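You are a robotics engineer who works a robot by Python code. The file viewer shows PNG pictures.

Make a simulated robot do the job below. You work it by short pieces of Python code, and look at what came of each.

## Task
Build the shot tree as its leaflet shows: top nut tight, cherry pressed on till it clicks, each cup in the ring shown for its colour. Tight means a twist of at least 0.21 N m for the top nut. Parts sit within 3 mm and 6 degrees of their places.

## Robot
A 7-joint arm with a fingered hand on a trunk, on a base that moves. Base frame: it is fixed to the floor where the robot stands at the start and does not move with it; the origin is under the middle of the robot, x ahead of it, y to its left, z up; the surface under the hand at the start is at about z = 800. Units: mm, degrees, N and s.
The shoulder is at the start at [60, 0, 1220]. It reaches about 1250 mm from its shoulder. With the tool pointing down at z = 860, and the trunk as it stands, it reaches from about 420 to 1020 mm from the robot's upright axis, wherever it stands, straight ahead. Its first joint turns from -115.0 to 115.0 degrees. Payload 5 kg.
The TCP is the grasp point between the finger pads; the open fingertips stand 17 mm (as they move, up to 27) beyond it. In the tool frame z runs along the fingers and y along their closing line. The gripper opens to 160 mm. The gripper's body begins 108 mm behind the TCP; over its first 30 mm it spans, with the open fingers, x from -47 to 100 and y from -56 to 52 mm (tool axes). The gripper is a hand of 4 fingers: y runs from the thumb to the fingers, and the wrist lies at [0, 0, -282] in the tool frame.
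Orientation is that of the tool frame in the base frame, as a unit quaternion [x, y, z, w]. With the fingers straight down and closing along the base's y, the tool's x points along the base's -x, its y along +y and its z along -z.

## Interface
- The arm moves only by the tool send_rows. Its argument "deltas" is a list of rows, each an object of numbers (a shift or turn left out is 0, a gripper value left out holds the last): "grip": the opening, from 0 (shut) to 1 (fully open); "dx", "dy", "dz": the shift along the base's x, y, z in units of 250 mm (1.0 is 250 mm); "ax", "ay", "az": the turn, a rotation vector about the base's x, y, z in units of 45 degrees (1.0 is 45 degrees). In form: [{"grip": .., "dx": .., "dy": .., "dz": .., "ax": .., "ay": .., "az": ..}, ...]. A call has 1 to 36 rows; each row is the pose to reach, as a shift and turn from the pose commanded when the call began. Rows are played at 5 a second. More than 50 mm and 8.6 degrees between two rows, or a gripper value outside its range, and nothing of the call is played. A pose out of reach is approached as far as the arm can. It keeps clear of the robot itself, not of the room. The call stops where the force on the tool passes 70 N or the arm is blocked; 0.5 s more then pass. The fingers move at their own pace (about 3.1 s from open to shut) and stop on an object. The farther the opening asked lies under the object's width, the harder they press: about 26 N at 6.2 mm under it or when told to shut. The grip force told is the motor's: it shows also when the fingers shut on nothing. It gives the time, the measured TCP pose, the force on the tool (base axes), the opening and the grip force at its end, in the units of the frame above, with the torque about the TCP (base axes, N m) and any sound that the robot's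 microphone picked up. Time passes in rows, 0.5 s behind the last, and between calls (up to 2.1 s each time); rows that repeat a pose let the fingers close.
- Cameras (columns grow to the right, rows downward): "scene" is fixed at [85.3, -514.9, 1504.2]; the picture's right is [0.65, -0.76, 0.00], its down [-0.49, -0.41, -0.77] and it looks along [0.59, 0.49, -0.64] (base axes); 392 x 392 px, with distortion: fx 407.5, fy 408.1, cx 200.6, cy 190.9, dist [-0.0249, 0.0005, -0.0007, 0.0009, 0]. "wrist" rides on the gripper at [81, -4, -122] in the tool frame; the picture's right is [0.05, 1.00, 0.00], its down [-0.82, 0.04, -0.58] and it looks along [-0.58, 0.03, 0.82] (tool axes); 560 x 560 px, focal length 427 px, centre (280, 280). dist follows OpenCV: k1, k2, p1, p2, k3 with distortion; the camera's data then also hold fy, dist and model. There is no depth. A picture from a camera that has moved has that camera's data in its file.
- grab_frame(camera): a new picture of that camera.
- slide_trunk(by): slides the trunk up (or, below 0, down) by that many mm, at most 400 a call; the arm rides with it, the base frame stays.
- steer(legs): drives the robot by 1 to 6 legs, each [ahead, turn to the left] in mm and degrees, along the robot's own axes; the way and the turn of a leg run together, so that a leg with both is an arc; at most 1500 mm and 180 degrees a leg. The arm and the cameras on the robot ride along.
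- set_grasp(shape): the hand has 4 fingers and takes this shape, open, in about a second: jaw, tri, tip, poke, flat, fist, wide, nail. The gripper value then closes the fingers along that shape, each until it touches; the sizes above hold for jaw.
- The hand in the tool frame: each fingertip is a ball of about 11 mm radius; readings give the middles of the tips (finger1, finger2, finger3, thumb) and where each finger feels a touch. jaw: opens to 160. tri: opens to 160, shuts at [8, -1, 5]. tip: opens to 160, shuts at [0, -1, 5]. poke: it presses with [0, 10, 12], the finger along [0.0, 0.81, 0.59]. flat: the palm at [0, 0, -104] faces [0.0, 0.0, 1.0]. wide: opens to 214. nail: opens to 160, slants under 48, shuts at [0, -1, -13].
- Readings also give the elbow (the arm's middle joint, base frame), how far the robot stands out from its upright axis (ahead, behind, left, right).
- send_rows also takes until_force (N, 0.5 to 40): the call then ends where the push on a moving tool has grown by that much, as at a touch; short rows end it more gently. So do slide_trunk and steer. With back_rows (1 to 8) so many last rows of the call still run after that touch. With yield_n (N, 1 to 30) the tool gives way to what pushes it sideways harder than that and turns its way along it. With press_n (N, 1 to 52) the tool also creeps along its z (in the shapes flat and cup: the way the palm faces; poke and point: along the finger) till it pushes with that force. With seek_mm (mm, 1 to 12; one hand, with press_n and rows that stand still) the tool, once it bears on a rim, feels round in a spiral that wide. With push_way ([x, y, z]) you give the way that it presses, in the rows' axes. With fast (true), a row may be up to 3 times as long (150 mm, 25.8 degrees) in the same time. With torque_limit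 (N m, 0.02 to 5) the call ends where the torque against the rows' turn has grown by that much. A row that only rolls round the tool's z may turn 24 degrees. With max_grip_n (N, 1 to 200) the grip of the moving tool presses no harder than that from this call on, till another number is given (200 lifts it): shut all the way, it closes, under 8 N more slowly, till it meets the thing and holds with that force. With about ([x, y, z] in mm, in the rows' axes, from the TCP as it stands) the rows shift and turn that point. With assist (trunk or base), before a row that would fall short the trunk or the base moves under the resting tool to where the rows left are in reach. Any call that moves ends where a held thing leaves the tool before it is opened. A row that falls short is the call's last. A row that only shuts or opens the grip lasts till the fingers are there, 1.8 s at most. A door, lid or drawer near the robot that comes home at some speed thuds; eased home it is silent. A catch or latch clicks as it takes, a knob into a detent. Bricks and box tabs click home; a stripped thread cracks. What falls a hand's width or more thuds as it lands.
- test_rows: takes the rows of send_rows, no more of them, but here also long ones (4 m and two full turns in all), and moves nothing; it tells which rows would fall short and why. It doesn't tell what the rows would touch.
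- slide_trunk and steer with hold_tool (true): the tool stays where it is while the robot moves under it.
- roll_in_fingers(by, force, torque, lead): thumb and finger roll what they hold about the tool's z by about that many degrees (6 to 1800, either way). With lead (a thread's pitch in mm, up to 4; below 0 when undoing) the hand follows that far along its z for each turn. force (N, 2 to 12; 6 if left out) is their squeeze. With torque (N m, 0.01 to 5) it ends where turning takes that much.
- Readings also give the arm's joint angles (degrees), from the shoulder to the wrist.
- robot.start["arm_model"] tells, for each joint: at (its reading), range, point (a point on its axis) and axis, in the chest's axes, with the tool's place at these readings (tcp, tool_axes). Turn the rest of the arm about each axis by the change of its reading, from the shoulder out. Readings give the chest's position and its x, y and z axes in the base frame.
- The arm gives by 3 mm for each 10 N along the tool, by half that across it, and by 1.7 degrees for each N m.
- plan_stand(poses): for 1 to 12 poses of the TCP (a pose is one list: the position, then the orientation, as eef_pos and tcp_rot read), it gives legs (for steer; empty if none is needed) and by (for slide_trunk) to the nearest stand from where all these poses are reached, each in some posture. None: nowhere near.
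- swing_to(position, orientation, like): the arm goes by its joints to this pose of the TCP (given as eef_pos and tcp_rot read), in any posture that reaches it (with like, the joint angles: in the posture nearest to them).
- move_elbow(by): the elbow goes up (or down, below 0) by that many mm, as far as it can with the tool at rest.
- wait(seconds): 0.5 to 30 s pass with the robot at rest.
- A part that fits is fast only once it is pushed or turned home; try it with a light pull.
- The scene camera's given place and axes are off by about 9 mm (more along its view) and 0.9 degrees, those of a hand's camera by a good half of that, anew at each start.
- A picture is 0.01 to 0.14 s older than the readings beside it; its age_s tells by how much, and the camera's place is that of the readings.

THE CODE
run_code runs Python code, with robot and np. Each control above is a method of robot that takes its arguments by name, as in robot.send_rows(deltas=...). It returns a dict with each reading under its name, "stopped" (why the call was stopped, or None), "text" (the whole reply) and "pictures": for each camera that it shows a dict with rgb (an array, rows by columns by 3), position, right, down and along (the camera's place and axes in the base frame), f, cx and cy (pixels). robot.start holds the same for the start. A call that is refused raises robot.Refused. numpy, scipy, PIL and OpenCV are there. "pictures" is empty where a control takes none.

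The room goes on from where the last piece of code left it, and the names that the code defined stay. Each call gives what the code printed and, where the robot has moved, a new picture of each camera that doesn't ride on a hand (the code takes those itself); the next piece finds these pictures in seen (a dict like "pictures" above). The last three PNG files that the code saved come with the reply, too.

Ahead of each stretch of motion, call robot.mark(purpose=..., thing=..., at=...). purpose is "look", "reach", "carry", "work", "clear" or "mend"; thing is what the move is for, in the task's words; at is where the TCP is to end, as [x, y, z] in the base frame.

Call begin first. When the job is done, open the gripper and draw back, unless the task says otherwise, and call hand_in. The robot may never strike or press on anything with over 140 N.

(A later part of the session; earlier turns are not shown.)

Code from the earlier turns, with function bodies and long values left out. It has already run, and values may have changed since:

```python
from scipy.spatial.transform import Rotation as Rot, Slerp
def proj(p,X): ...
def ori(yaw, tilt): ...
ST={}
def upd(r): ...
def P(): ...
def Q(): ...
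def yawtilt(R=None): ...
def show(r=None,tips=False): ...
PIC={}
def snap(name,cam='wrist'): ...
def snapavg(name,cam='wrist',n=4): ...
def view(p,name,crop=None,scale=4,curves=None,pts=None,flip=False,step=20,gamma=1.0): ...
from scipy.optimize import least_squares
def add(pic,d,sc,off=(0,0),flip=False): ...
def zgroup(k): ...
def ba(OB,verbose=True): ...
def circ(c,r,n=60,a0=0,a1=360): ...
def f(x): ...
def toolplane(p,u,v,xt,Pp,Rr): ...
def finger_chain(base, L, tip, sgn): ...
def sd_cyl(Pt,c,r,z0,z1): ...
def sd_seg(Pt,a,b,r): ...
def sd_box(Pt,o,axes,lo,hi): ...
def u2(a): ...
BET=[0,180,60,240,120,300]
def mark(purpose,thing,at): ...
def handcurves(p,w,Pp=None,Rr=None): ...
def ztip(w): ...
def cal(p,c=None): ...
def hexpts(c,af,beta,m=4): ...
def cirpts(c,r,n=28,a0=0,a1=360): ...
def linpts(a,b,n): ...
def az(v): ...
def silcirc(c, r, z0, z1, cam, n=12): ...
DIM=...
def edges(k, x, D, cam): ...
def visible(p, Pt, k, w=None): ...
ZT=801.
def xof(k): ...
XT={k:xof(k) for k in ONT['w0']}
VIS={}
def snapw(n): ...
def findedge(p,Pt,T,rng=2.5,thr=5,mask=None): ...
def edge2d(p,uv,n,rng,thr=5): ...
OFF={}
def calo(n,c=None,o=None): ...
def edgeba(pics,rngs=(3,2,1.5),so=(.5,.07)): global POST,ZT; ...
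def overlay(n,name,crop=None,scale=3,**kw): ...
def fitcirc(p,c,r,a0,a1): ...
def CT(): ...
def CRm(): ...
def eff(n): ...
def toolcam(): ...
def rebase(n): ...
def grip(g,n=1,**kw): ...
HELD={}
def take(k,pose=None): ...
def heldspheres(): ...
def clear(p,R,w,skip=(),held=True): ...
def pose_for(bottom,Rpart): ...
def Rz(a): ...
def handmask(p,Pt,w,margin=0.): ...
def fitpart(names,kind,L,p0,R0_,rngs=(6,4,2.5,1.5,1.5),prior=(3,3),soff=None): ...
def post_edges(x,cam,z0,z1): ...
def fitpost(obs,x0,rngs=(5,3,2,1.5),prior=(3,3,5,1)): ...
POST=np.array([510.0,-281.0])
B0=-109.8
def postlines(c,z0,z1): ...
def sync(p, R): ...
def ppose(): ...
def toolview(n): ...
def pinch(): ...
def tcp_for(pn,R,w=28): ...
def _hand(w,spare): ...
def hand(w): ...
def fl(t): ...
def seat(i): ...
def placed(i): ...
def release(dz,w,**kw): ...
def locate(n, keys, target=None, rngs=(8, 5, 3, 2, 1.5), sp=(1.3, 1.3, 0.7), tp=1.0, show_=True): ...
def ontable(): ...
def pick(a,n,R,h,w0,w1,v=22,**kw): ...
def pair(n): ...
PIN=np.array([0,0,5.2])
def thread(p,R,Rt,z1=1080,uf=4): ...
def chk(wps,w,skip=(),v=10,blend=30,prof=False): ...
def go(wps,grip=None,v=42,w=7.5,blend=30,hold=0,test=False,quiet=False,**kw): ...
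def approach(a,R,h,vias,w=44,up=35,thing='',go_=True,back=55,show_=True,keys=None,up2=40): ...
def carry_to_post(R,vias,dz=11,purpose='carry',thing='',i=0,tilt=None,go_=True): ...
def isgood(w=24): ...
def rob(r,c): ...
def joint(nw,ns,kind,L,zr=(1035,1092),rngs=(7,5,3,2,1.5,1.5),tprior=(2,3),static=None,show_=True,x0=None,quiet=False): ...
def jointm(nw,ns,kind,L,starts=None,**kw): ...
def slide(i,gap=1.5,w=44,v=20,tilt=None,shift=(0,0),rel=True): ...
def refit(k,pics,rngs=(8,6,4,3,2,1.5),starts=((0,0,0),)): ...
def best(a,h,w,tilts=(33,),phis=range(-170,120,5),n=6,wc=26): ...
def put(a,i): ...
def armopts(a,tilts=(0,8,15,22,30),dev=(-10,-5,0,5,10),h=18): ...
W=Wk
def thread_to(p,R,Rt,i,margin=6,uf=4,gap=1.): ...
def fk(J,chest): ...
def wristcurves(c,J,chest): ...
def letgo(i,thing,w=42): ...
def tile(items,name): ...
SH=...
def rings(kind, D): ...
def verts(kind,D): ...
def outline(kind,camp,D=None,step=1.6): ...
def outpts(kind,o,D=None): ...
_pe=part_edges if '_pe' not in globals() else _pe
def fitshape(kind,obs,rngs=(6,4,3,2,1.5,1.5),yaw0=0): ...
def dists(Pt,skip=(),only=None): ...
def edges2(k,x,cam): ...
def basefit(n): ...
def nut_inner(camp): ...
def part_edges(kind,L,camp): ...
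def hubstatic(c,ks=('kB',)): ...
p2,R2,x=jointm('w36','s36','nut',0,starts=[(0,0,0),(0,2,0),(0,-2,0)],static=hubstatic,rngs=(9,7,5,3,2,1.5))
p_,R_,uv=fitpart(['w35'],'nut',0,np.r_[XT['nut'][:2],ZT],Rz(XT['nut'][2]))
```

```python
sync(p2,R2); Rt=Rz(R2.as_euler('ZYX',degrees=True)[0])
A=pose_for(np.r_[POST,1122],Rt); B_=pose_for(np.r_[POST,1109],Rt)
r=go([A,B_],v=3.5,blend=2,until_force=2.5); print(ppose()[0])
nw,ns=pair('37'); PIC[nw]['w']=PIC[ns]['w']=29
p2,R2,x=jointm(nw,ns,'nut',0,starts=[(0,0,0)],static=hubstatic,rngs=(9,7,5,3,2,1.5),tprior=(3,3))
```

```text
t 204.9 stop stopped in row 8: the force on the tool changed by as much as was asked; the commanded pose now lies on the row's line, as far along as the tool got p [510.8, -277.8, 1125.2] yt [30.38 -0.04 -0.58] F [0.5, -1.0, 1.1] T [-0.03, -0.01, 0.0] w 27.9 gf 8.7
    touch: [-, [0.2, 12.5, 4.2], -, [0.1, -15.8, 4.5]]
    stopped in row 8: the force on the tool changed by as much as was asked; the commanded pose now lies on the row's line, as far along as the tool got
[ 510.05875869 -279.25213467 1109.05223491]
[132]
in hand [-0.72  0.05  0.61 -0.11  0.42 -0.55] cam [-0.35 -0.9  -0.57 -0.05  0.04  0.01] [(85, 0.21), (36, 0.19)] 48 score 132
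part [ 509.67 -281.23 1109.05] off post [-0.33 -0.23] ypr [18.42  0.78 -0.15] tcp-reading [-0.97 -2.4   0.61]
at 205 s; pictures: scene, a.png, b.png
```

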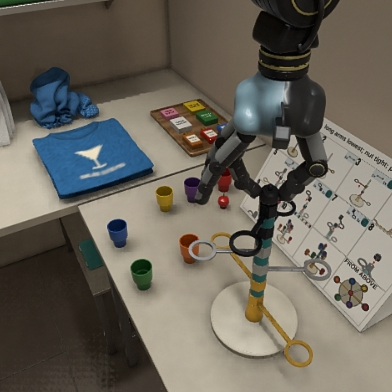

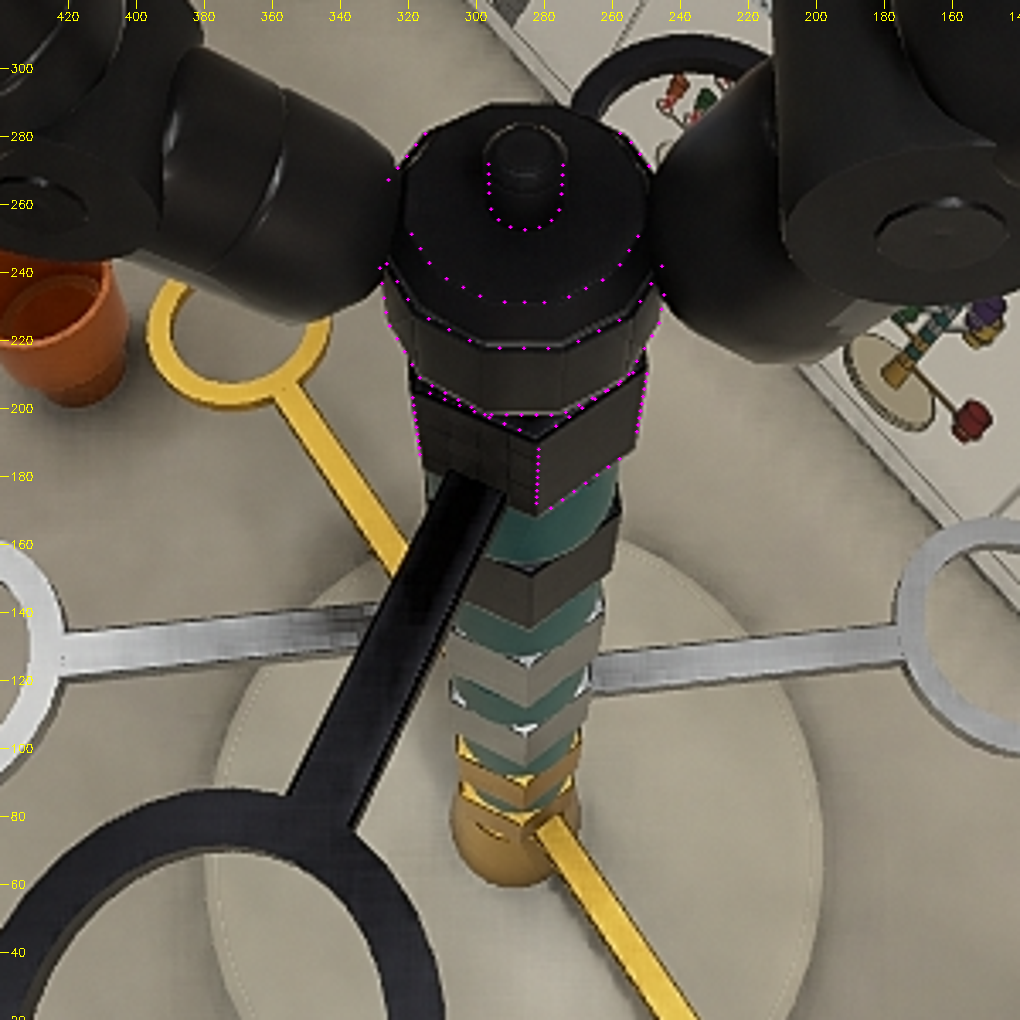

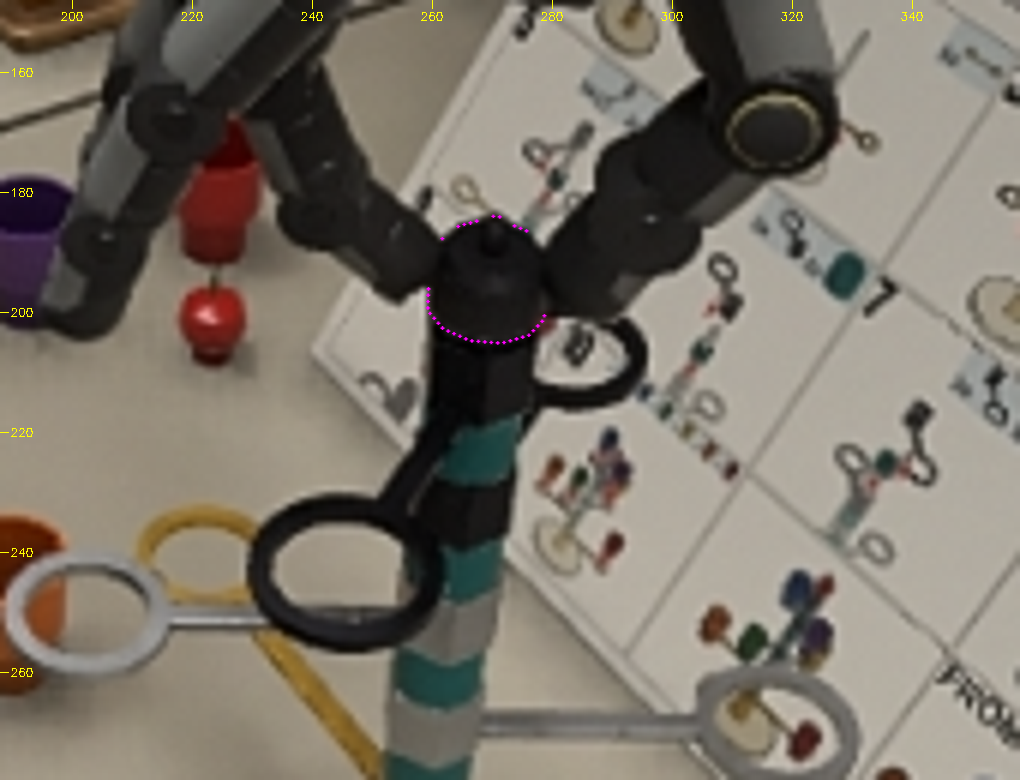

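```python
mark('work','top nut',P()-[0,0,5])
r=upd(robot.roll_in_fingers(by=360,force=6,torque=0.28,lead=1.5)); show(r,True)
nw,ns=pair('38'); view(PIC[nw],'a.png',(170,120,410,340),4,flip=True,gamma=.6); view(PIC[ns],'b.png',(230,150,320,250),9,gamma=.6)
```

```text
t 225.5 stop None p [510.1, -278.9, 1125.9] yt [-149.87   -0.24    0.42] F [-1.0, -0.5, -1.0] T [0.01, -0.02, 0.01] w 38.1 gf 0.0
    mean force: [0.15, 0.42, 0.13]
    fingers rolled: 360.0
    strokes: 3
   tips [[29.8, 123.8, -14.2], [0.0, 30.0, 6.4], [-29.5, 124.2, -14.1], [-0.2, -32.6, 4.2]] J [6.1, 31.0, -30.6, 123.9, 29.9, 31.7, 1.0]
at 226 s; pictures: scene, a.png, b.png
```

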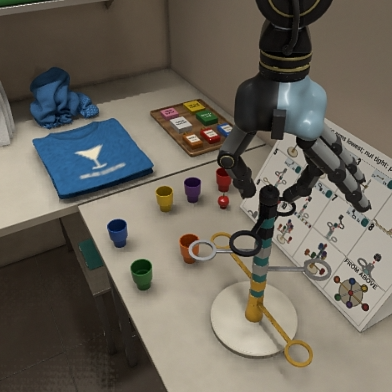

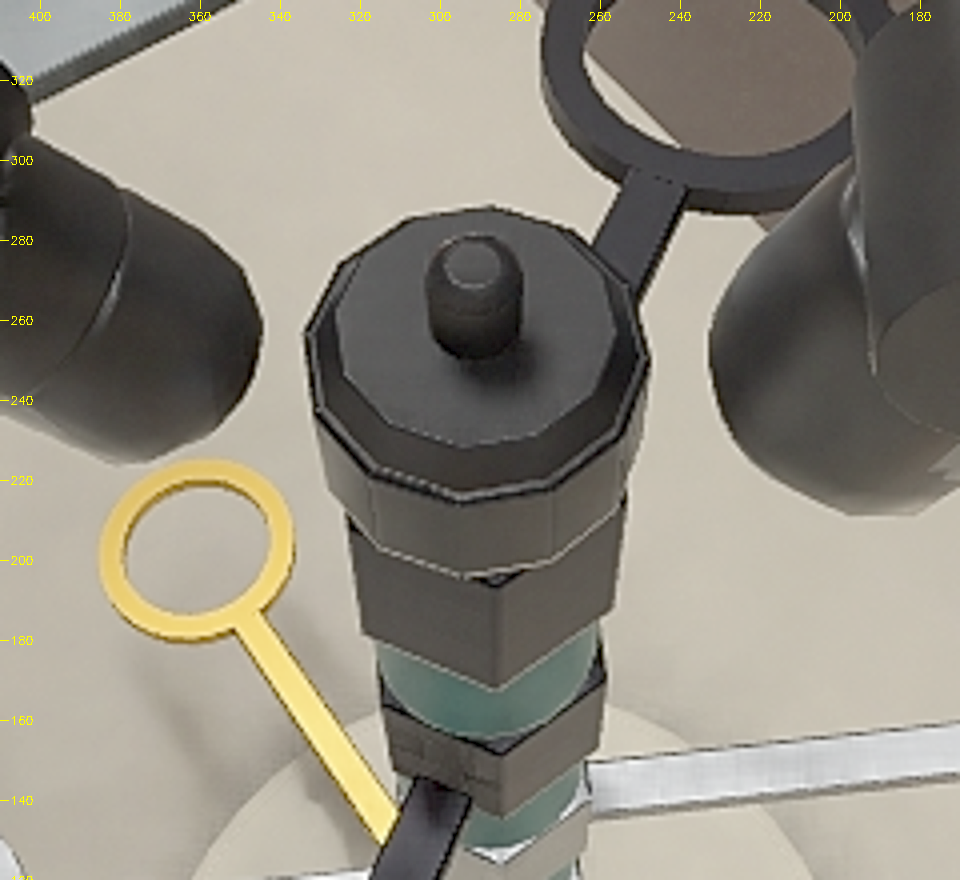

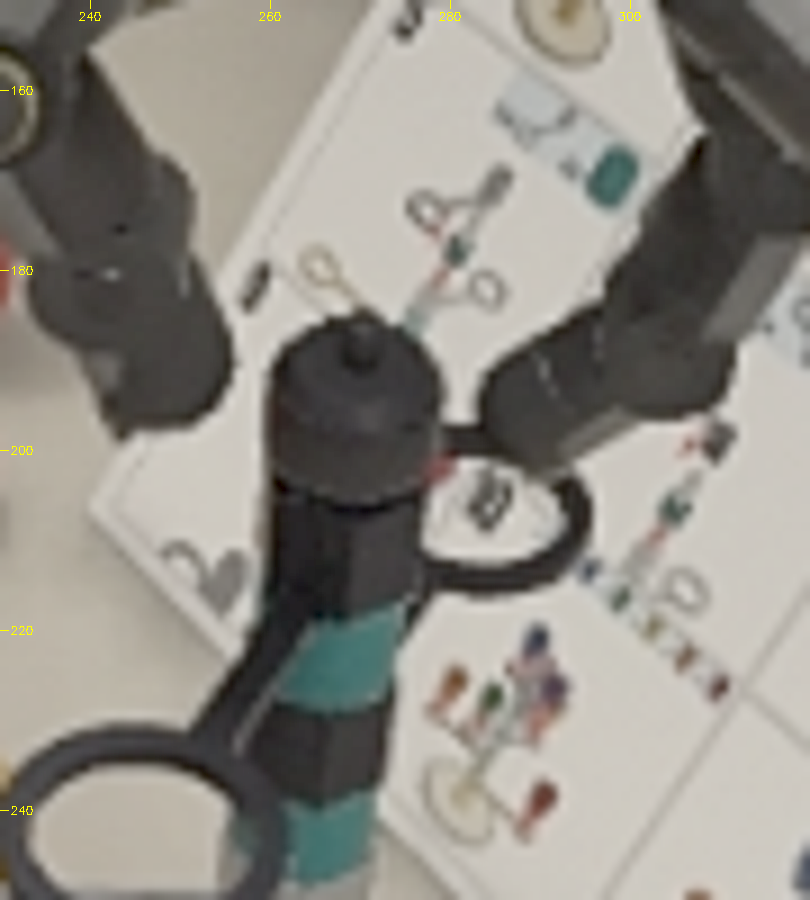

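```python
print(r['text'])
def nutz(nw,ns,z0,yaws=(0,10,20)):
    res=[]
    for yw in yaws:
        pe,Re=eff(nw); HELD['t']=Re.inv().apply(np.r_[POST,z0]-pe); HELD['R']=Re.inv()*Rz(yw)
        res.append((joint(nw,ns,'nut',0,static=hubstatic,rngs=(6,4,3,2,1.5),tprior=(3,3),quiet=True,x0=np.r_[np.zeros(6),OFF.get(nw,np.zeros(6))*0]),dict(HELD))); OFF[nw]=np.zeros(6)
    (sc,x),h=max(res,key=lambda z:z[0][0]); HELD.update(h)
    return joint(nw,ns,'nut',0,static=hubstatic,rngs=(2,1.5),tprior=(3,3),x0=x)
p2,R2,x=nutz('w38','s38',1107.5)
pe,Re=eff('w38'); print('pinch',pe+Re.apply(PIN)-p2)
```

```text
time: 225.5
eef_pos: [510.1, -278.9, 1125.9]
tcp_rot: [0.966, 0.26, 0.003, 0.003]
wrist_force: [-1.0, -0.5, -1.0]
mean force: [0.15, 0.42, 0.13]
wrist_torque: [0.01, -0.02, 0.01]
gripper_width: 38.1
finger_force: 0.0
shape: tip
fingertips: [[29.8, 123.8, -14.2], [0.0, 30.0, 6.4], [-29.5, 124.2, -14.1], [-0.2, -32.6, 4.2]]
joint angles: [6.1, 31.0, -30.6, 123.9, 29.9, 31.7, 1.0]
elbow: [346.7, -53.4, 1778.3]
trunk travel left (down, up): [-725.0, 265.0]
robot x, y, heading: [0.5, -1.3, 0.2]
stands out: [615.0, 310.0, 350.0, 420.0]
chest position: [0.0, 0.1, 1369.2]
chest axes: [[1.0, 0.0, -0.0001], [0.0, 1.0, 0.0], [0.0001, 0.0, 1.0]]
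fingers rolled: 360.0
strokes: 3
in hand [ 2.   -1.02 -0.92  0.59  0.74  1.48] cam [-1.   -1.47 -0.79  0.01  0.03  0.02] [(92, 0.24), (48, 0.17)] 55 score 152
part [ 510.17 -280.57 1107.65] off post [0.17 0.43] ypr [-1.46 -0.32  0.91] tcp-reading [-1.22 -1.3  -0.61]
pinch [-1.24647311  0.34027106 12.44536821]
at 226 s; pictures: a.png, b.png
```

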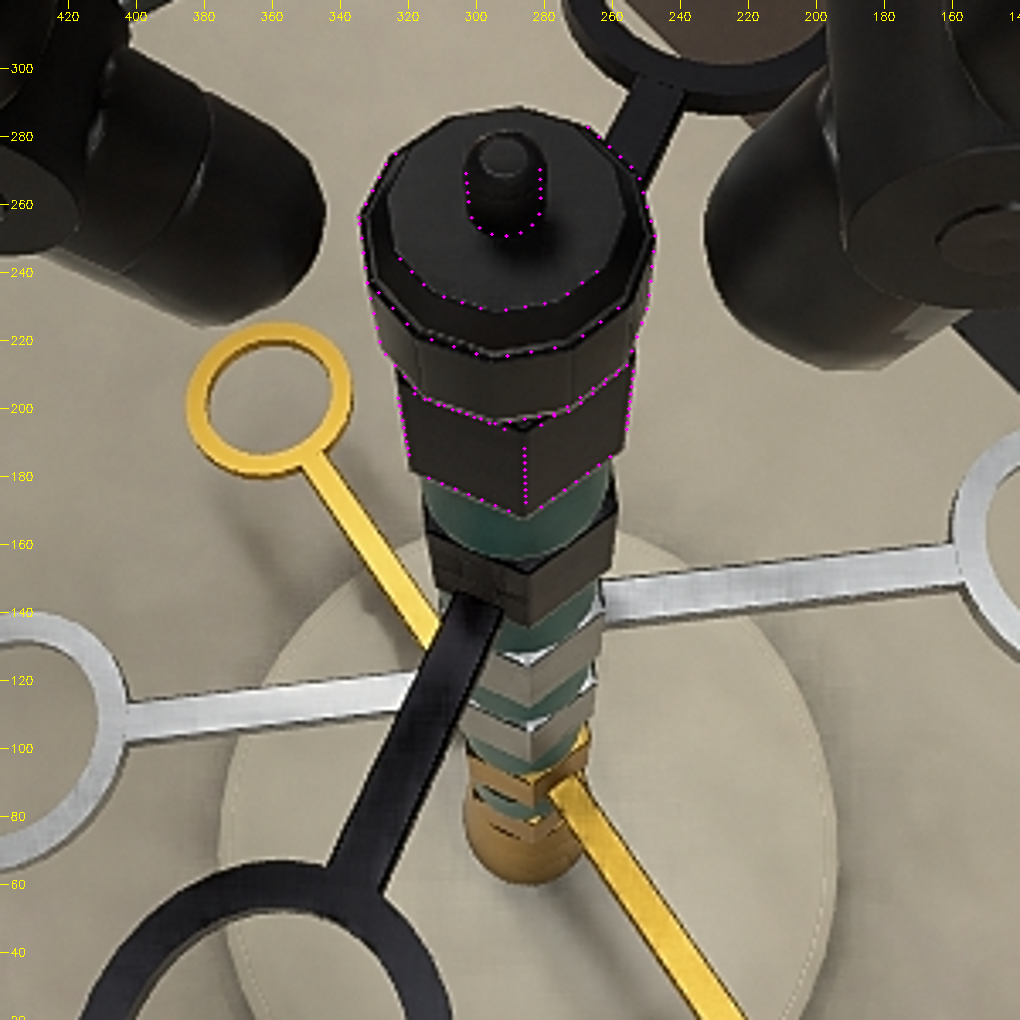

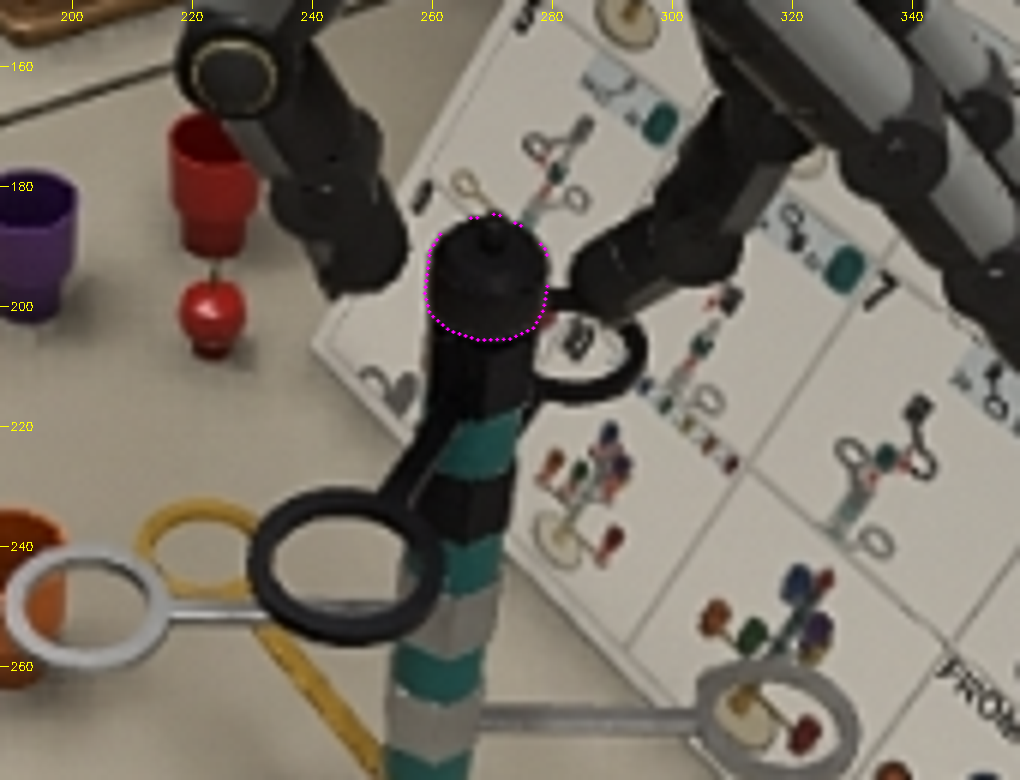

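```python
def turnrows(a0,a1,base,lead=0.,step=20,grip=None):
    n=int(np.ceil(abs(a1-a0)/step))+1; st=np.ones(n); st[0]=st[-1]=.5; s=np.cumsum(st)/st.sum(); R=[]
    for f_ in s:
        row=dict(base); row['az']=float((a0+(a1-a0)*f_)/45); row['dz']=float(base.get('dz',0)-lead*abs(a1-a0)*f_/360/250)
        if grip is not None: row['grip']=grip
        R.append(row)
    return R
b=dict(dx=.9/250,dy=-.5/250,dz=-2.5/250)
rows=[dict(b),dict(b,grip=20/160)]; rows+=turnrows(0,-160,dict(b,grip=20/160),lead=1.4)
print(robot.test_rows(deltas=rows)['text'])
try:
    r=upd(robot.send_rows(deltas=rows,torque_limit=0.15,max_grip_n=7)); show(r,True); print([l for l in r['text'].split('\n') if 'allow' in l])
except robot.Refused as ex: print('refused',ex)
```

```text
every row is in reach
fingertips at the last pose, as now bent (base frame): [[397.0, -223.0, 1138.0], [488.0, -260.0, 1117.0], [435.0, -177.0, 1137.0], [535.0, -300.0, 1119.0]]
t 228.7 stop None p [510.5, -278.9, 1121.6] yt [49.9  -0.11  0.3 ] F [-0.3, 1.8, 0.1] T [0.06, -0.01, 0.02] w 23.8 gf 7.1
    touch: [-, [-2.2, 14.3, 5.8], -, [1.0, -13.9, 4.5]]
   tips [[29.2, 99.7, 3.1], [0.3, 22.6, 5.6], [-29.9, 94.7, 5.4], [-0.7, -24.0, 4.6]] J [-18.2, 49.3, -64.2, 123.2, 61.4, 51.0, 135.2]
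["joints allow a turn about the tool's z of: [40.0, -360.0]"]
at 229 s; pictures: scene
```

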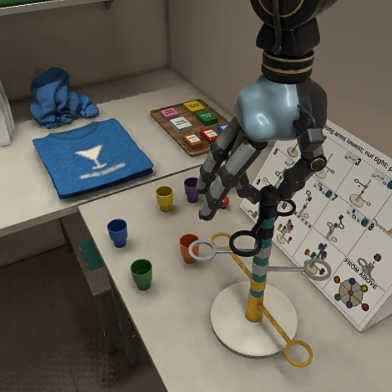

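```python
def stroke(back,fwd,lead=1.4,tl=0.15,gn=7,shift=(0,0,0),step=21):
    b=dict(dx=shift[0]/250,dy=shift[1]/250,dz=shift[2]/250)
    rows=[dict(grip=40/160)]+turnrows(0,back,dict(b,grip=40/160),step=step)
    rows+=[dict(rows[-1],grip=20/160)]+turnrows(back,back-fwd,dict(b,grip=20/160),lead=lead,step=step)
    t=robot.test_rows(deltas=rows)['text'].split('\n')[0]; print(len(rows),t)
    if not t.startswith('every'): return
    r=upd(robot.send_rows(deltas=rows,torque_limit=tl,max_grip_n=gn)); show(r,True); print(ST['elbow']); return r
r=stroke(300,300)
nw,ns=pair('39'); PIC[nw]['w']=PIC[ns]['w']=29; p2,R2,x=nutz(nw,ns,1106); pe,Re=eff(nw); print('pinch',pe+Re.apply(PIN)-p2)
```

```text
34 every row is in reach
t 238.0 stop None p [510.9, -279.5, 1122.3] yt [49.8  -0.17  0.46] F [-1.5, 1.0, -0.9] T [0.0, -0.04, 0.08] w 24.5 gf 7.3
    touch: [-, [0.4, 14.5, 6.9], -, [-1.2, -14.7, 3.2]]
   tips [[29.8, 93.4, 4.0], [0.3, 23.6, 7.2], [-29.5, 94.4, 4.0], [-0.3, -25.0, 4.2]] J [-18.6, 50.1, -64.8, 123.2, 62.1, 51.5, 134.9]
[445.9, 89.6, 1676.6]
in hand [-0.5   0.82 -2.33 -0.64  0.8  -2.54] cam [ 0.39 -1.05 -1.83 -0.03  0.09  0.02] [(82, 0.22), (35, 0.19)] 70 score 136
part [ 509.88 -281.19 1106.41] off post [-0.12 -0.19] ypr [22.57  1.08  0.21] tcp-reading [-0.16 -1.57 -0.89]
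pinch [0.80328124 0.13488103 9.80193898]
at 238 s; pictures: scene, a.png, b.png
```

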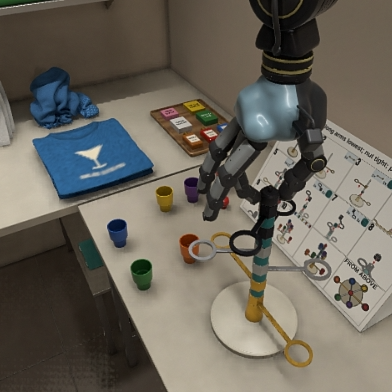

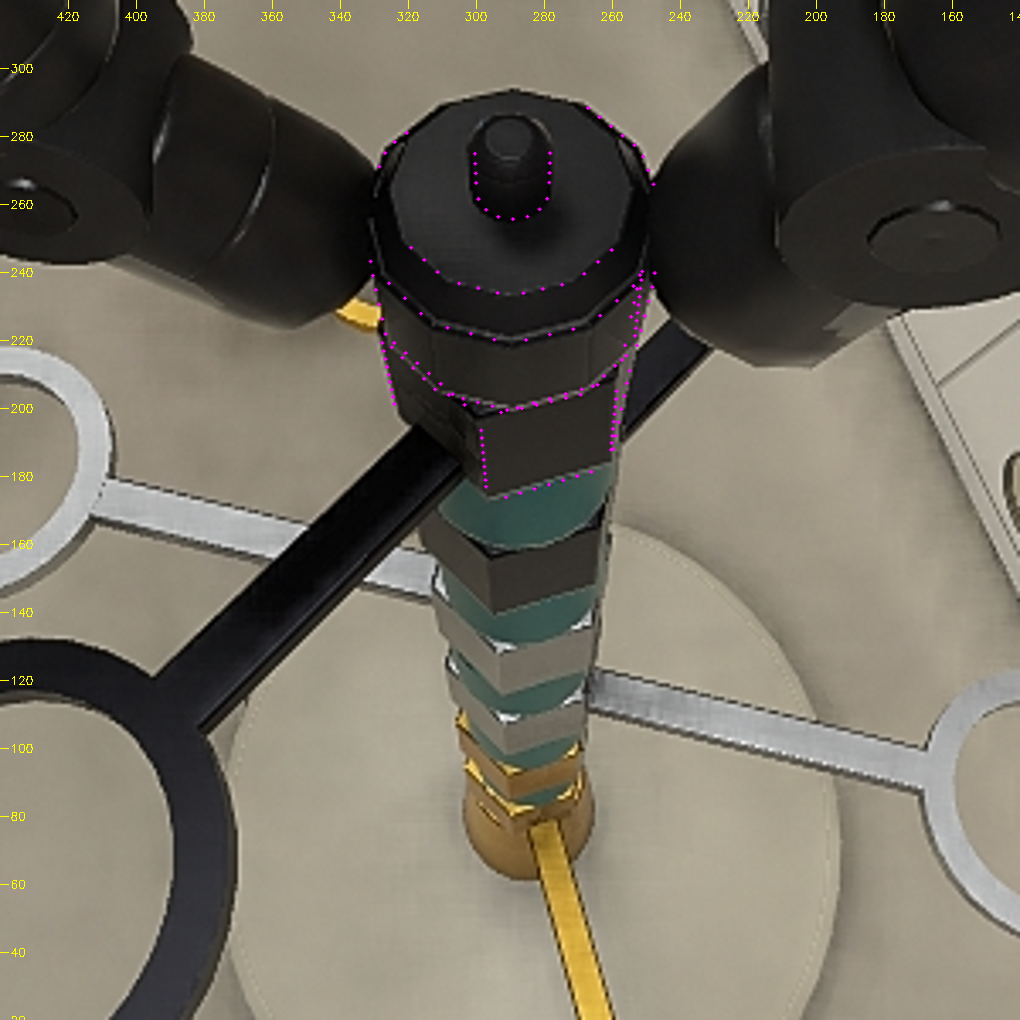

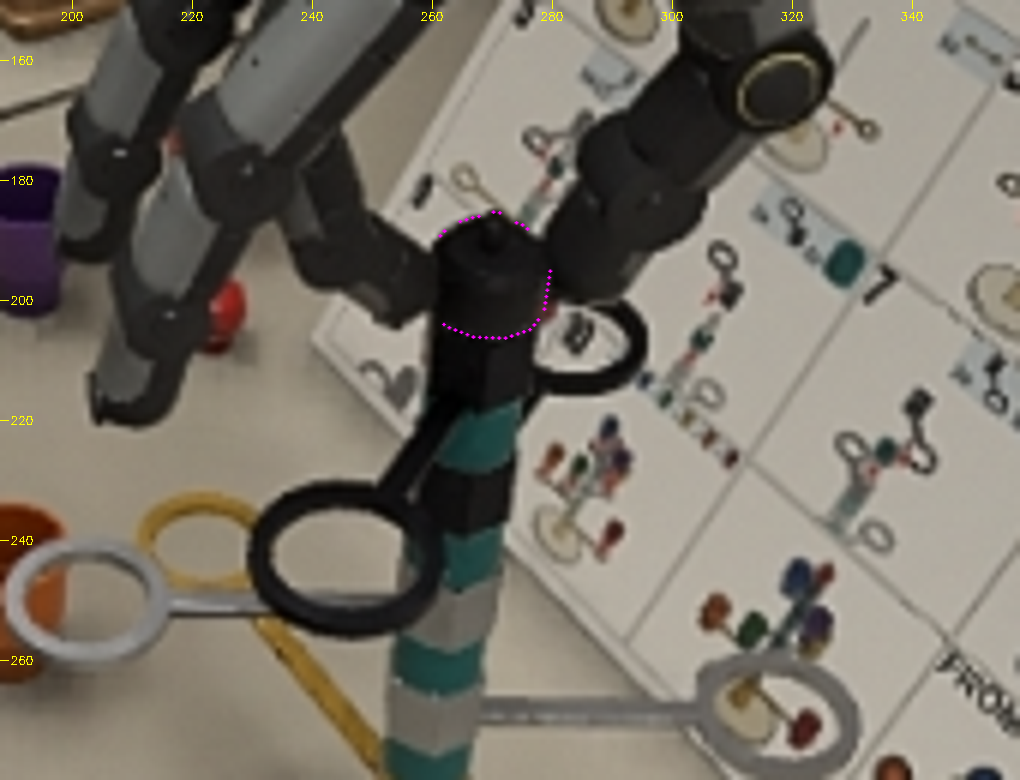

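```python
r=stroke(300,300,lead=1.2,shift=(-.4,0,0))
nw,ns=pair('40'); PIC[nw]['w']=PIC[ns]['w']=29; p2,R2,x=nutz(nw,ns,1105.3); pe,Re=eff(nw); print('pinch',pe+Re.apply(PIN)-p2)
view(PIC[nw],'b.png',(230,160,350,300),7,flip=True,gamma=.5)
```

```text
34 every row is in reach
t 247.3 stop None p [510.5, -279.3, 1119.6] yt [49.8  -0.26  0.25] F [-0.3, -0.3, 0.1] T [0.02, 0.04, 0.05] w 24.8 gf 7.0
    touch: [-, [-0.5, 13.8, 6.7], -, [0.6, -14.5, 2.7]]
   tips [[30.3, 93.8, 4.0], [-0.2, 22.1, 6.0], [-30.0, 94.1, 4.6], [-0.1, -23.7, 3.9]] J [-18.6, 50.4, -64.9, 123.3, 62.7, 51.6, 134.4]
[447.3, 89.8, 1675.3]
in hand [-1.09  0.12 -0.84 -0.3   0.85 -6.81] cam [-0.28 -0.56 -1.37 -0.03  0.1   0.04] [(79, 0.34), (35, 0.2)] 65 score 119
part [ 510.05 -280.69 1104.65] off post [0.05 0.31] ypr [26.86  0.97 -0.06] tcp-reading [ 0.22 -1.8   0.1 ]
pinch [ 0.6339813  -0.40113513  9.84858954]
at 247 s; pictures: scene, a.png, b.png
```

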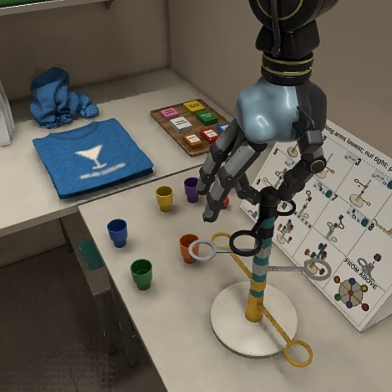

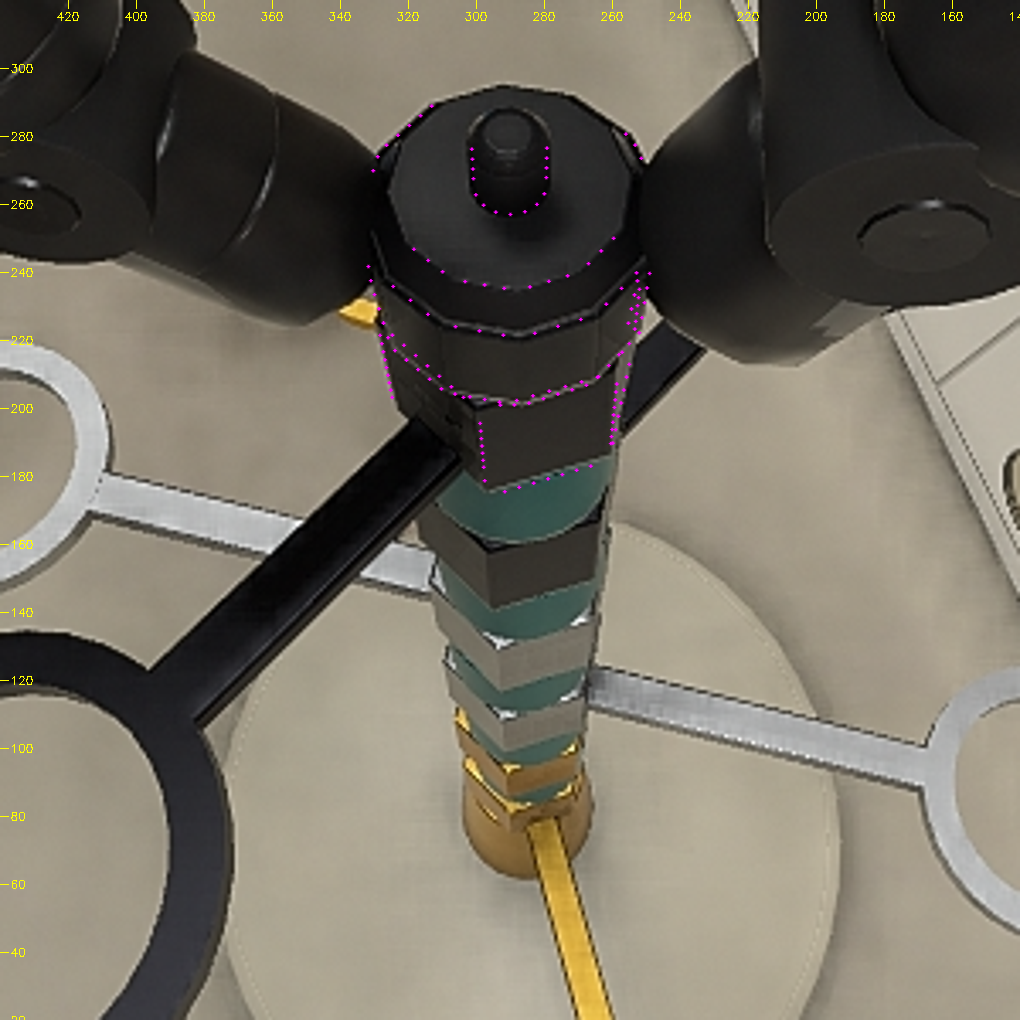

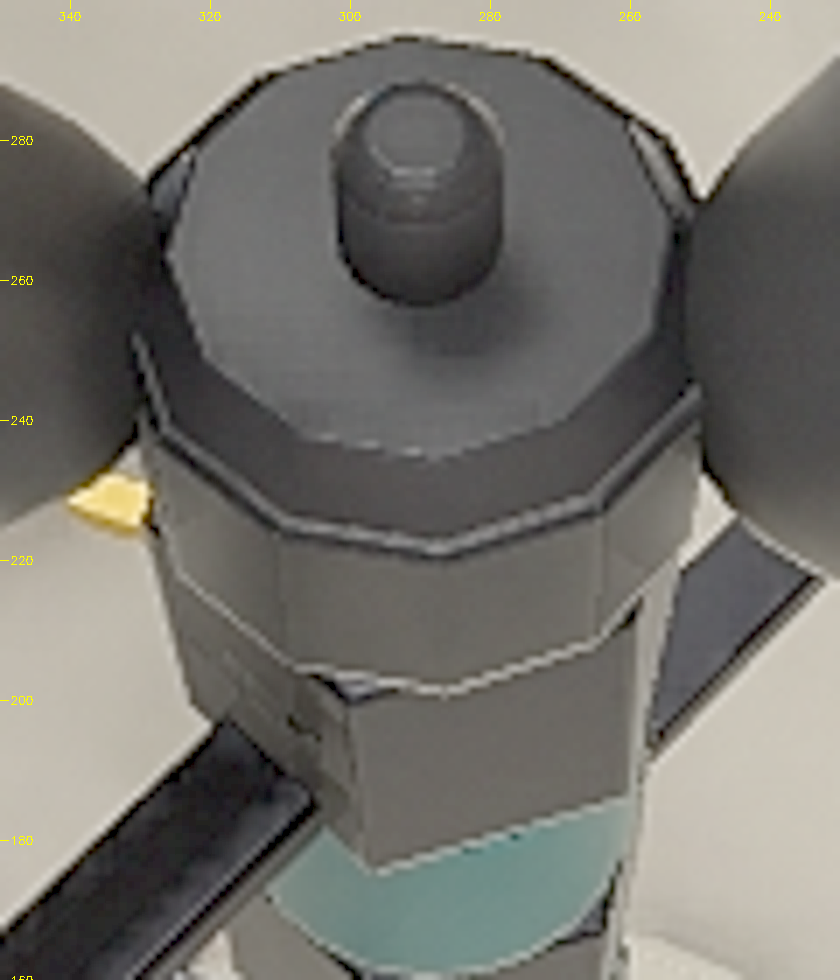

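```python
def stroke(back,fwd,lead=1.2,tl=0.15,gn=7,shift=(0,0,0),step=21,fstep=21):
    b=dict(dx=shift[0]/250,dy=shift[1]/250,dz=shift[2]/250)
    rows=[dict(grip=40/160)]+turnrows(0,back,dict(b,grip=40/160),step=step)
    rows+=[dict(rows[-1],grip=20/160)]+turnrows(back,back-fwd,dict(b,grip=20/160),lead=lead,step=fstep)
    t=robot.test_rows(deltas=rows)['text'].split('\n')[0]; print(len(rows),t)
    if not t.startswith('every'): return
    r=upd(robot.send_rows(deltas=rows,torque_limit=tl,max_grip_n=gn)); show(r,True); print(ST['elbow']); return r
r=stroke(300,300,lead=1.0,shift=(-.3,.2,.3),step=23.5,fstep=16,tl=.15,gn=8)
nw,ns=pair('41'); PIC[nw]['w']=PIC[ns]['w']=29
view(PIC[nw],'b.png',(230,160,350,300),7,flip=True,gamma=.5)
```

```text
36 every row is in reach
t 257.2 stop None p [511.3, -279.7, 1118.5] yt [49.8  -0.37  0.3 ] F [-0.1, -3.4, -0.7] T [-0.03, 0.01, 0.03] w 25.1 gf 8.0
    touch: [-, [-2.2, 14.1, 5.9], -, [1.4, -14.5, 4.2]]
   tips [[30.1, 95.1, 4.3], [-0.2, 22.1, 6.0], [-30.0, 94.1, 4.6], [-0.9, -25.1, 4.4]] J [-18.7, 50.4, -64.9, 123.5, 62.9, 51.1, 134.3]
[448.9, 88.1, 1671.9]
at 257 s; pictures: scene, b.png
```

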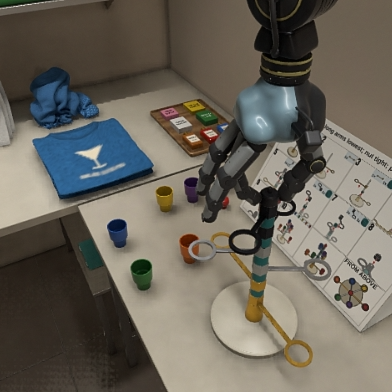

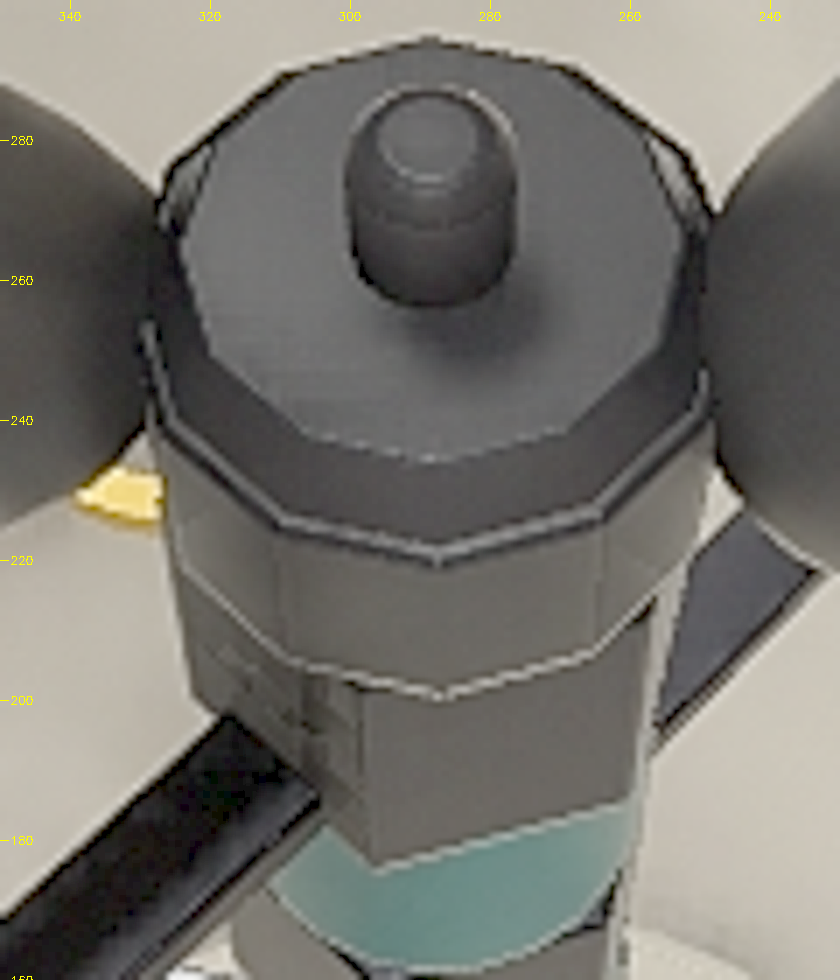

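```python
r=stroke(165,165,lead=.8,shift=(0,-.5,.3),step=23.5,fstep=7,tl=.2,gn=12)
nw,ns=pair('42'); PIC[nw]['w']=PIC[ns]['w']=29
view(PIC[nw],'b.png',(230,160,350,300),7,flip=True,gamma=.5)
```

```text
36 every row is in reach
t 267.0 stop stopped in row 34: the torque grew by the amount asked; the commanded pose is now the measured one p [511.4, -280.6, 1119.7] yt [64.77 -0.33  0.34] F [-0.8, 0.4, 0.3] T [-0.02, -0.02, 0.14] w 25.6 gf 12.5
    touch: [-, [-1.2, 14.3, 5.1], -, [0.5, -13.7, 3.3]]
    stopped in row 34: the torque grew by the amount asked; the commanded pose is now the measured one
   tips [[30.1, 95.1, 4.3], [-0.5, 21.9, 5.9], [-30.0, 94.9, 5.1], [0.3, -23.6, 2.6]] J [-17.5, 48.7, -62.9, 123.3, 60.9, 49.4, 120.8]
[439.5, 78.7, 1685.2]
at 267 s; pictures: scene, b.png
```

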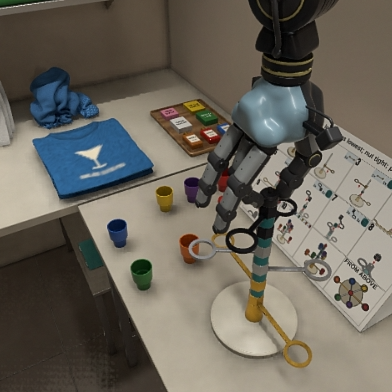

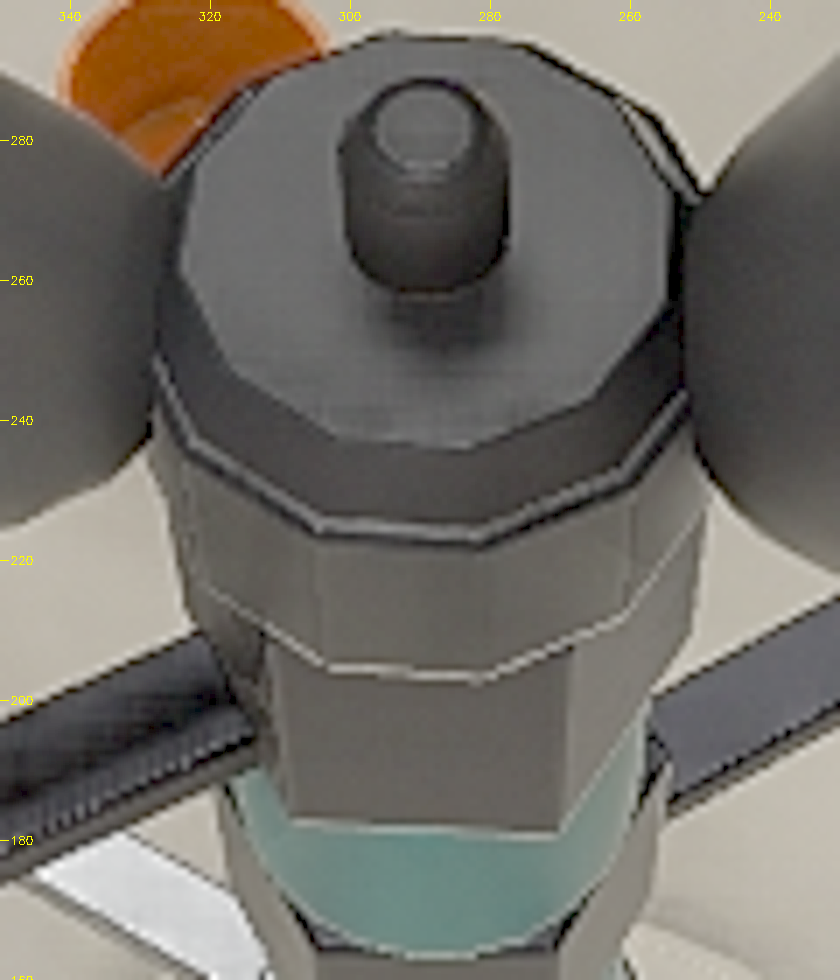

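```python
rows=[dict(az=-2.*k/45,grip=20/160) for k in range(1,17)]
r=upd(robot.send_rows(deltas=rows,torque_limit=0.16,max_grip_n=17)); show(r,True)
nw,ns=pair('43'); PIC[nw]['w']=PIC[ns]['w']=29
view(PIC[nw],'b.png',(230,160,350,300),7,flip=True,gamma=.5); print(basefit(ns))
```

```text
t 269.6 stop stopped in row 6: the torque grew by the amount asked; the commanded pose is now the measured one p [511.5, -280.7, 1119.5] yt [55.54 -0.6   0.58] F [0.0, 0.2, 0.9] T [0.0, 0.03, 0.26] w 25.1 gf 16.8
    touch: [-, [-1.1, 14.0, 5.7], -, [0.3, -14.2, 3.5]]
    stopped in row 6: the torque grew by the amount asked; the commanded pose is now the measured one
   tips [[30.0, 94.6, 4.0], [-0.5, 21.9, 5.9], [-30.0, 94.9, 5.1], [0.3, -23.6, 2.6]] J [-18.2, 50.0, -64.2, 123.1, 61.7, 50.8, 129.5]
[ 509.94 -280.91]
at 270 s; pictures: scene, b.png
```

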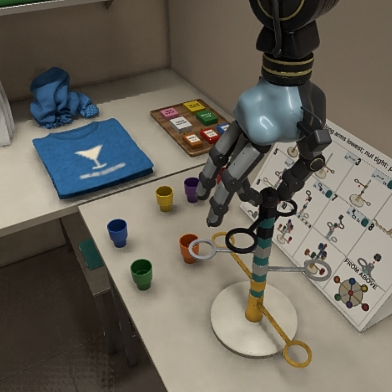

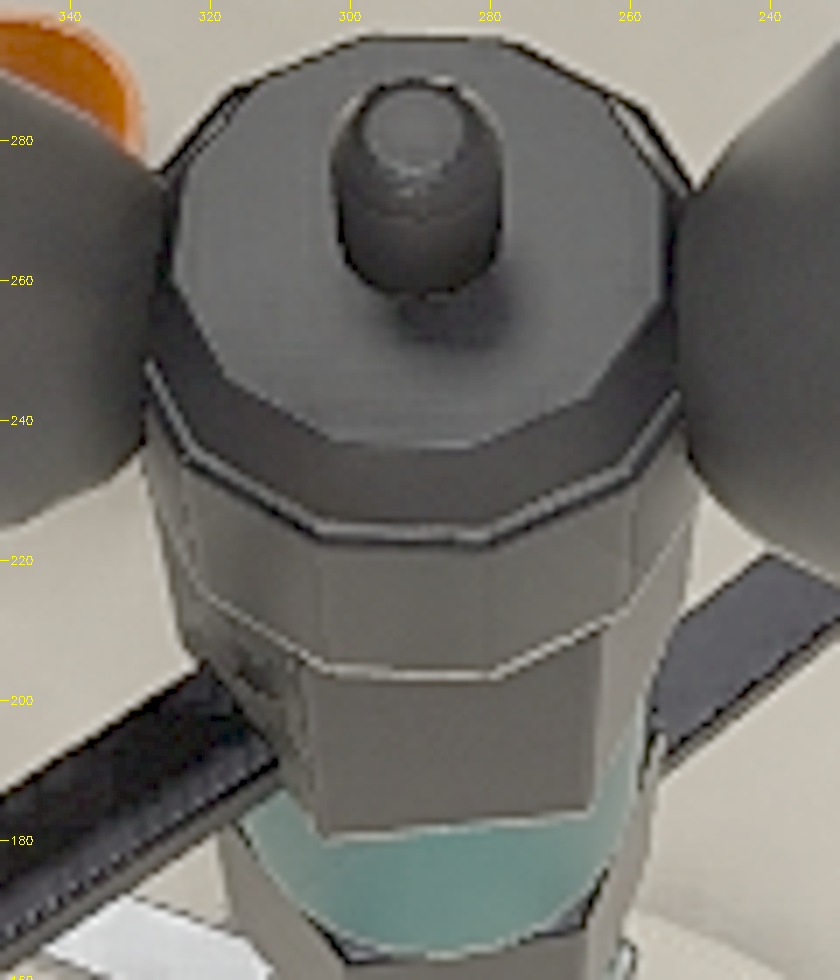

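```python
W['nut']=dict(kind='nut',p=np.r_[POST,1104.],on_table=False); HELD.clear()
ARMS=['gB','gA','eA','eB','kA','kB']
def fitarm(k,pics,rngs=(5,3,2,1.5),starts=(0,-3,-6,3),free_xy=.4):
    i=ARMS.index(k); b0=B0+BET[i]; L=DIM['L'+k[0]]; bestx=None
    for s_ in starts:
        x=np.array([0,0,0,s_,0.])
        def pose(x): return np.r_[POST,seat(2*i)]+x[:3],Rz(b0+x[3])*Rot.from_euler('y',x[4],degrees=True)
        for rng in rngs:
            M=[]; p,R=pose(x)
            for n in pics:
                c=calo(n); E,T=_pe('arm',L,R.inv().apply(c['position']-p)); m=np.hypot(E[:,0],E[:,1])>17; E=E[m];T=T[m]; Pt=p+R.apply(E)
                if (n,k,4) not in VIS or len(VIS[n,k,4])!=len(Pt): VIS[n,k,4]=visible(c,Pt,k)
                q,nn,ok=findedge(c,Pt,R.apply(T),max(1.2,rng*.45) if 'dist' in c else rng,6); ok&=VIS[n,k,4]; M.append((c,E[ok],q[ok],nn[ok]))
            def f(x):
                p,R=pose(x); return np.r_[rob(np.concatenate([((proj(c,p+R.apply(E))-q)*nn).sum(1)/(.4 if 'dist' in c else .8) for c,E,q,nn in M if len(E)]),max(1,rng*.5)),x[:2]/free_xy,x[2]/.7,x[3]/10,x[4]/.7]
            s=least_squares(f,x); x=s.x
        sc=np.exp(-s.fun[:-5]**2).sum()
        if bestx is None or sc>bestx[0]: bestx=(sc,x,len(s.fun)-5)
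    x=bestx[1]; p,R=pose(x); ring=p+R.apply([L,0,DIM['th']]); print(k,'d',np.round(x,2),'ring',np.round(ring,1),round(bestx[0]),bestx[2]); return x,ring
for pics in(['s33'],['s41'],['s43']):
    print(pics)
    for k in ARMS:
        try: fitarm(k,pics)
        except Exception as ex: print(k,'n/a')
```

```text
['s33']
gB d [ 0.12  0.14  0.35 -0.84 -0.34] ring [ 465.9 -398.2  865.3] 64 72
gA d [ 0.07  0.04  0.19 -0.93  0.13] ring [ 554.5 -163.6  908.1] 45 54
eA d [ 0.06  0.01  0.16 -0.73  0.19] ring [ 573.8 -358.4  952. ] 55 70
eB d [-0.12  0.06 -0.2  -1.03 -0.21] ring [ 446.5 -203.2  996.4] 43 59
kA d [-0.06  0.05 -0.13  0.55  0.31] ring [ 583.9 -266.9 1039.7] 4 4
kB d [-0.07  0.14  0.22 -0.29  1.12] ring [ 435.7 -293.8 1083. ] 49 67
['s41']
gB d [ 0.2   0.12  0.48 -1.   -0.34] ring [ 465.7 -398.1  865.5] 66 71
gA d [ 0.03  0.04  0.12 -0.95 -0.14] ring [ 554.5 -163.7  908.7] 46 53
eA d [ 0.09  0.18  0.46 -0.81  0.18] ring [ 573.8 -358.4  952.4] 56 71
eB d [-0.16  0.03 -0.31 -1.27 -0.31] ring [ 446.8 -203.   996.4] 40 56
kA d [-0.01  0.11  0.16 -0.29 -0.23] ring [ 584.1 -267.9 1040.7] 20 24
kB d [ 0.05  0.3   0.55 -1.18 -0.08] ring [ 435.7 -292.5 1084.9] 49 70
['s43']
gB d [ 0.12  0.15  0.35 -1.78 -0.35] ring [ 464.  -397.5  865.3] 66 70
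gA d [-0.06  0.01 -0.08 -1.83 -0.22] ring [ 556.2 -164.4  908.6] 45 51
eA d [ 0.07 -0.02  0.11 -1.42  0.16] ring [ 572.9 -359.2  952.1] 57 71
eB d [-0.11  0.08 -0.09 -2.32 -0.39] ring [ 448.3 -201.8  996.8] 40 57
kA d [-0.04  0.14  0.12 -2.18 -0.11] ring [ 584.5 -270.4 1040.5] 20 25
kB d [ 0.03  0.17  0.27 -5.47 -0.05] ring [ 435.  -287.  1084.6] 53 71
at 270 s; pictures: none, as the robot has not moved
```

```python
mark('clear','top nut',P()+[0,0,45]); r=upd(robot.send_rows(deltas=[dict(grip=46/160)])); show(r)
nw,ns=pair('44')
for k in ARMS: fitarm(k,[ns],starts=(-2,-5))
W['kB']['beta']=B0+300-5
Rg=ori(80,0)
vias=[(P()+[0,0,55],Q()),([620,-170,1150],ori(66,0)),([730,-30,990],Rg)]
n=approach('cherry',Rg,21,vias,w=46,back=0,thing='cherry',keys=['cherry','red','purple'],go_=False,up=45,up2=30)
go([(tcp_for(W['cherry']['p']+[0,0,21],Rg),Rg)],test=True)
```

```text
t 271.3 stop None p [511.5, -280.6, 1119.5] yt [55.18 -0.5   0.52] F [0.5, 0.9, 0.6] T [0.0, 0.01, -0.04] w 47.2 gf 0.0
    mean force: [0.23, 0.12, 0.3]
gB d [ 0.12  0.16  0.38 -1.54 -0.4 ] ring [ 464.5 -397.6  865.5] 63 71
gA d [-0.01  0.05  0.06 -1.57 -0.16] ring [ 555.7 -164.1  908.6] 43 52
eA d [ 0.04  0.05  0.2  -1.2   0.13] ring [ 573.2 -358.9  952.2] 54 70
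eB d [-0.12  0.04 -0.1  -2.12 -0.42] ring [ 448.  -202.   996.9] 43 58
kA d [-0.04  0.1   0.06 -1.75 -0.25] ring [ 584.4 -269.8 1040.6] 29 34
kB d [ 0.06  0.15  0.39 -4.65  0.01] ring [ 435.2 -288.1 1084.6] 52 71
grasp [736.8 -26.7 826.3] (18.5, 'red') (18.2, 'red')
clearances [('nut', (6.6, [512.0, -281.0, 1124.0])), ('red', (24.4, [737.0, -27.0, 871.0])), ('leaf', (44.0, [736.0, -27.0, 912.0])), ('kA', (126.3, [642.0, -143.0, 1119.0]))] wrist dist 536 711
15 every row is in reach
13 every row is in reach
at 271 s; pictures: scene
```

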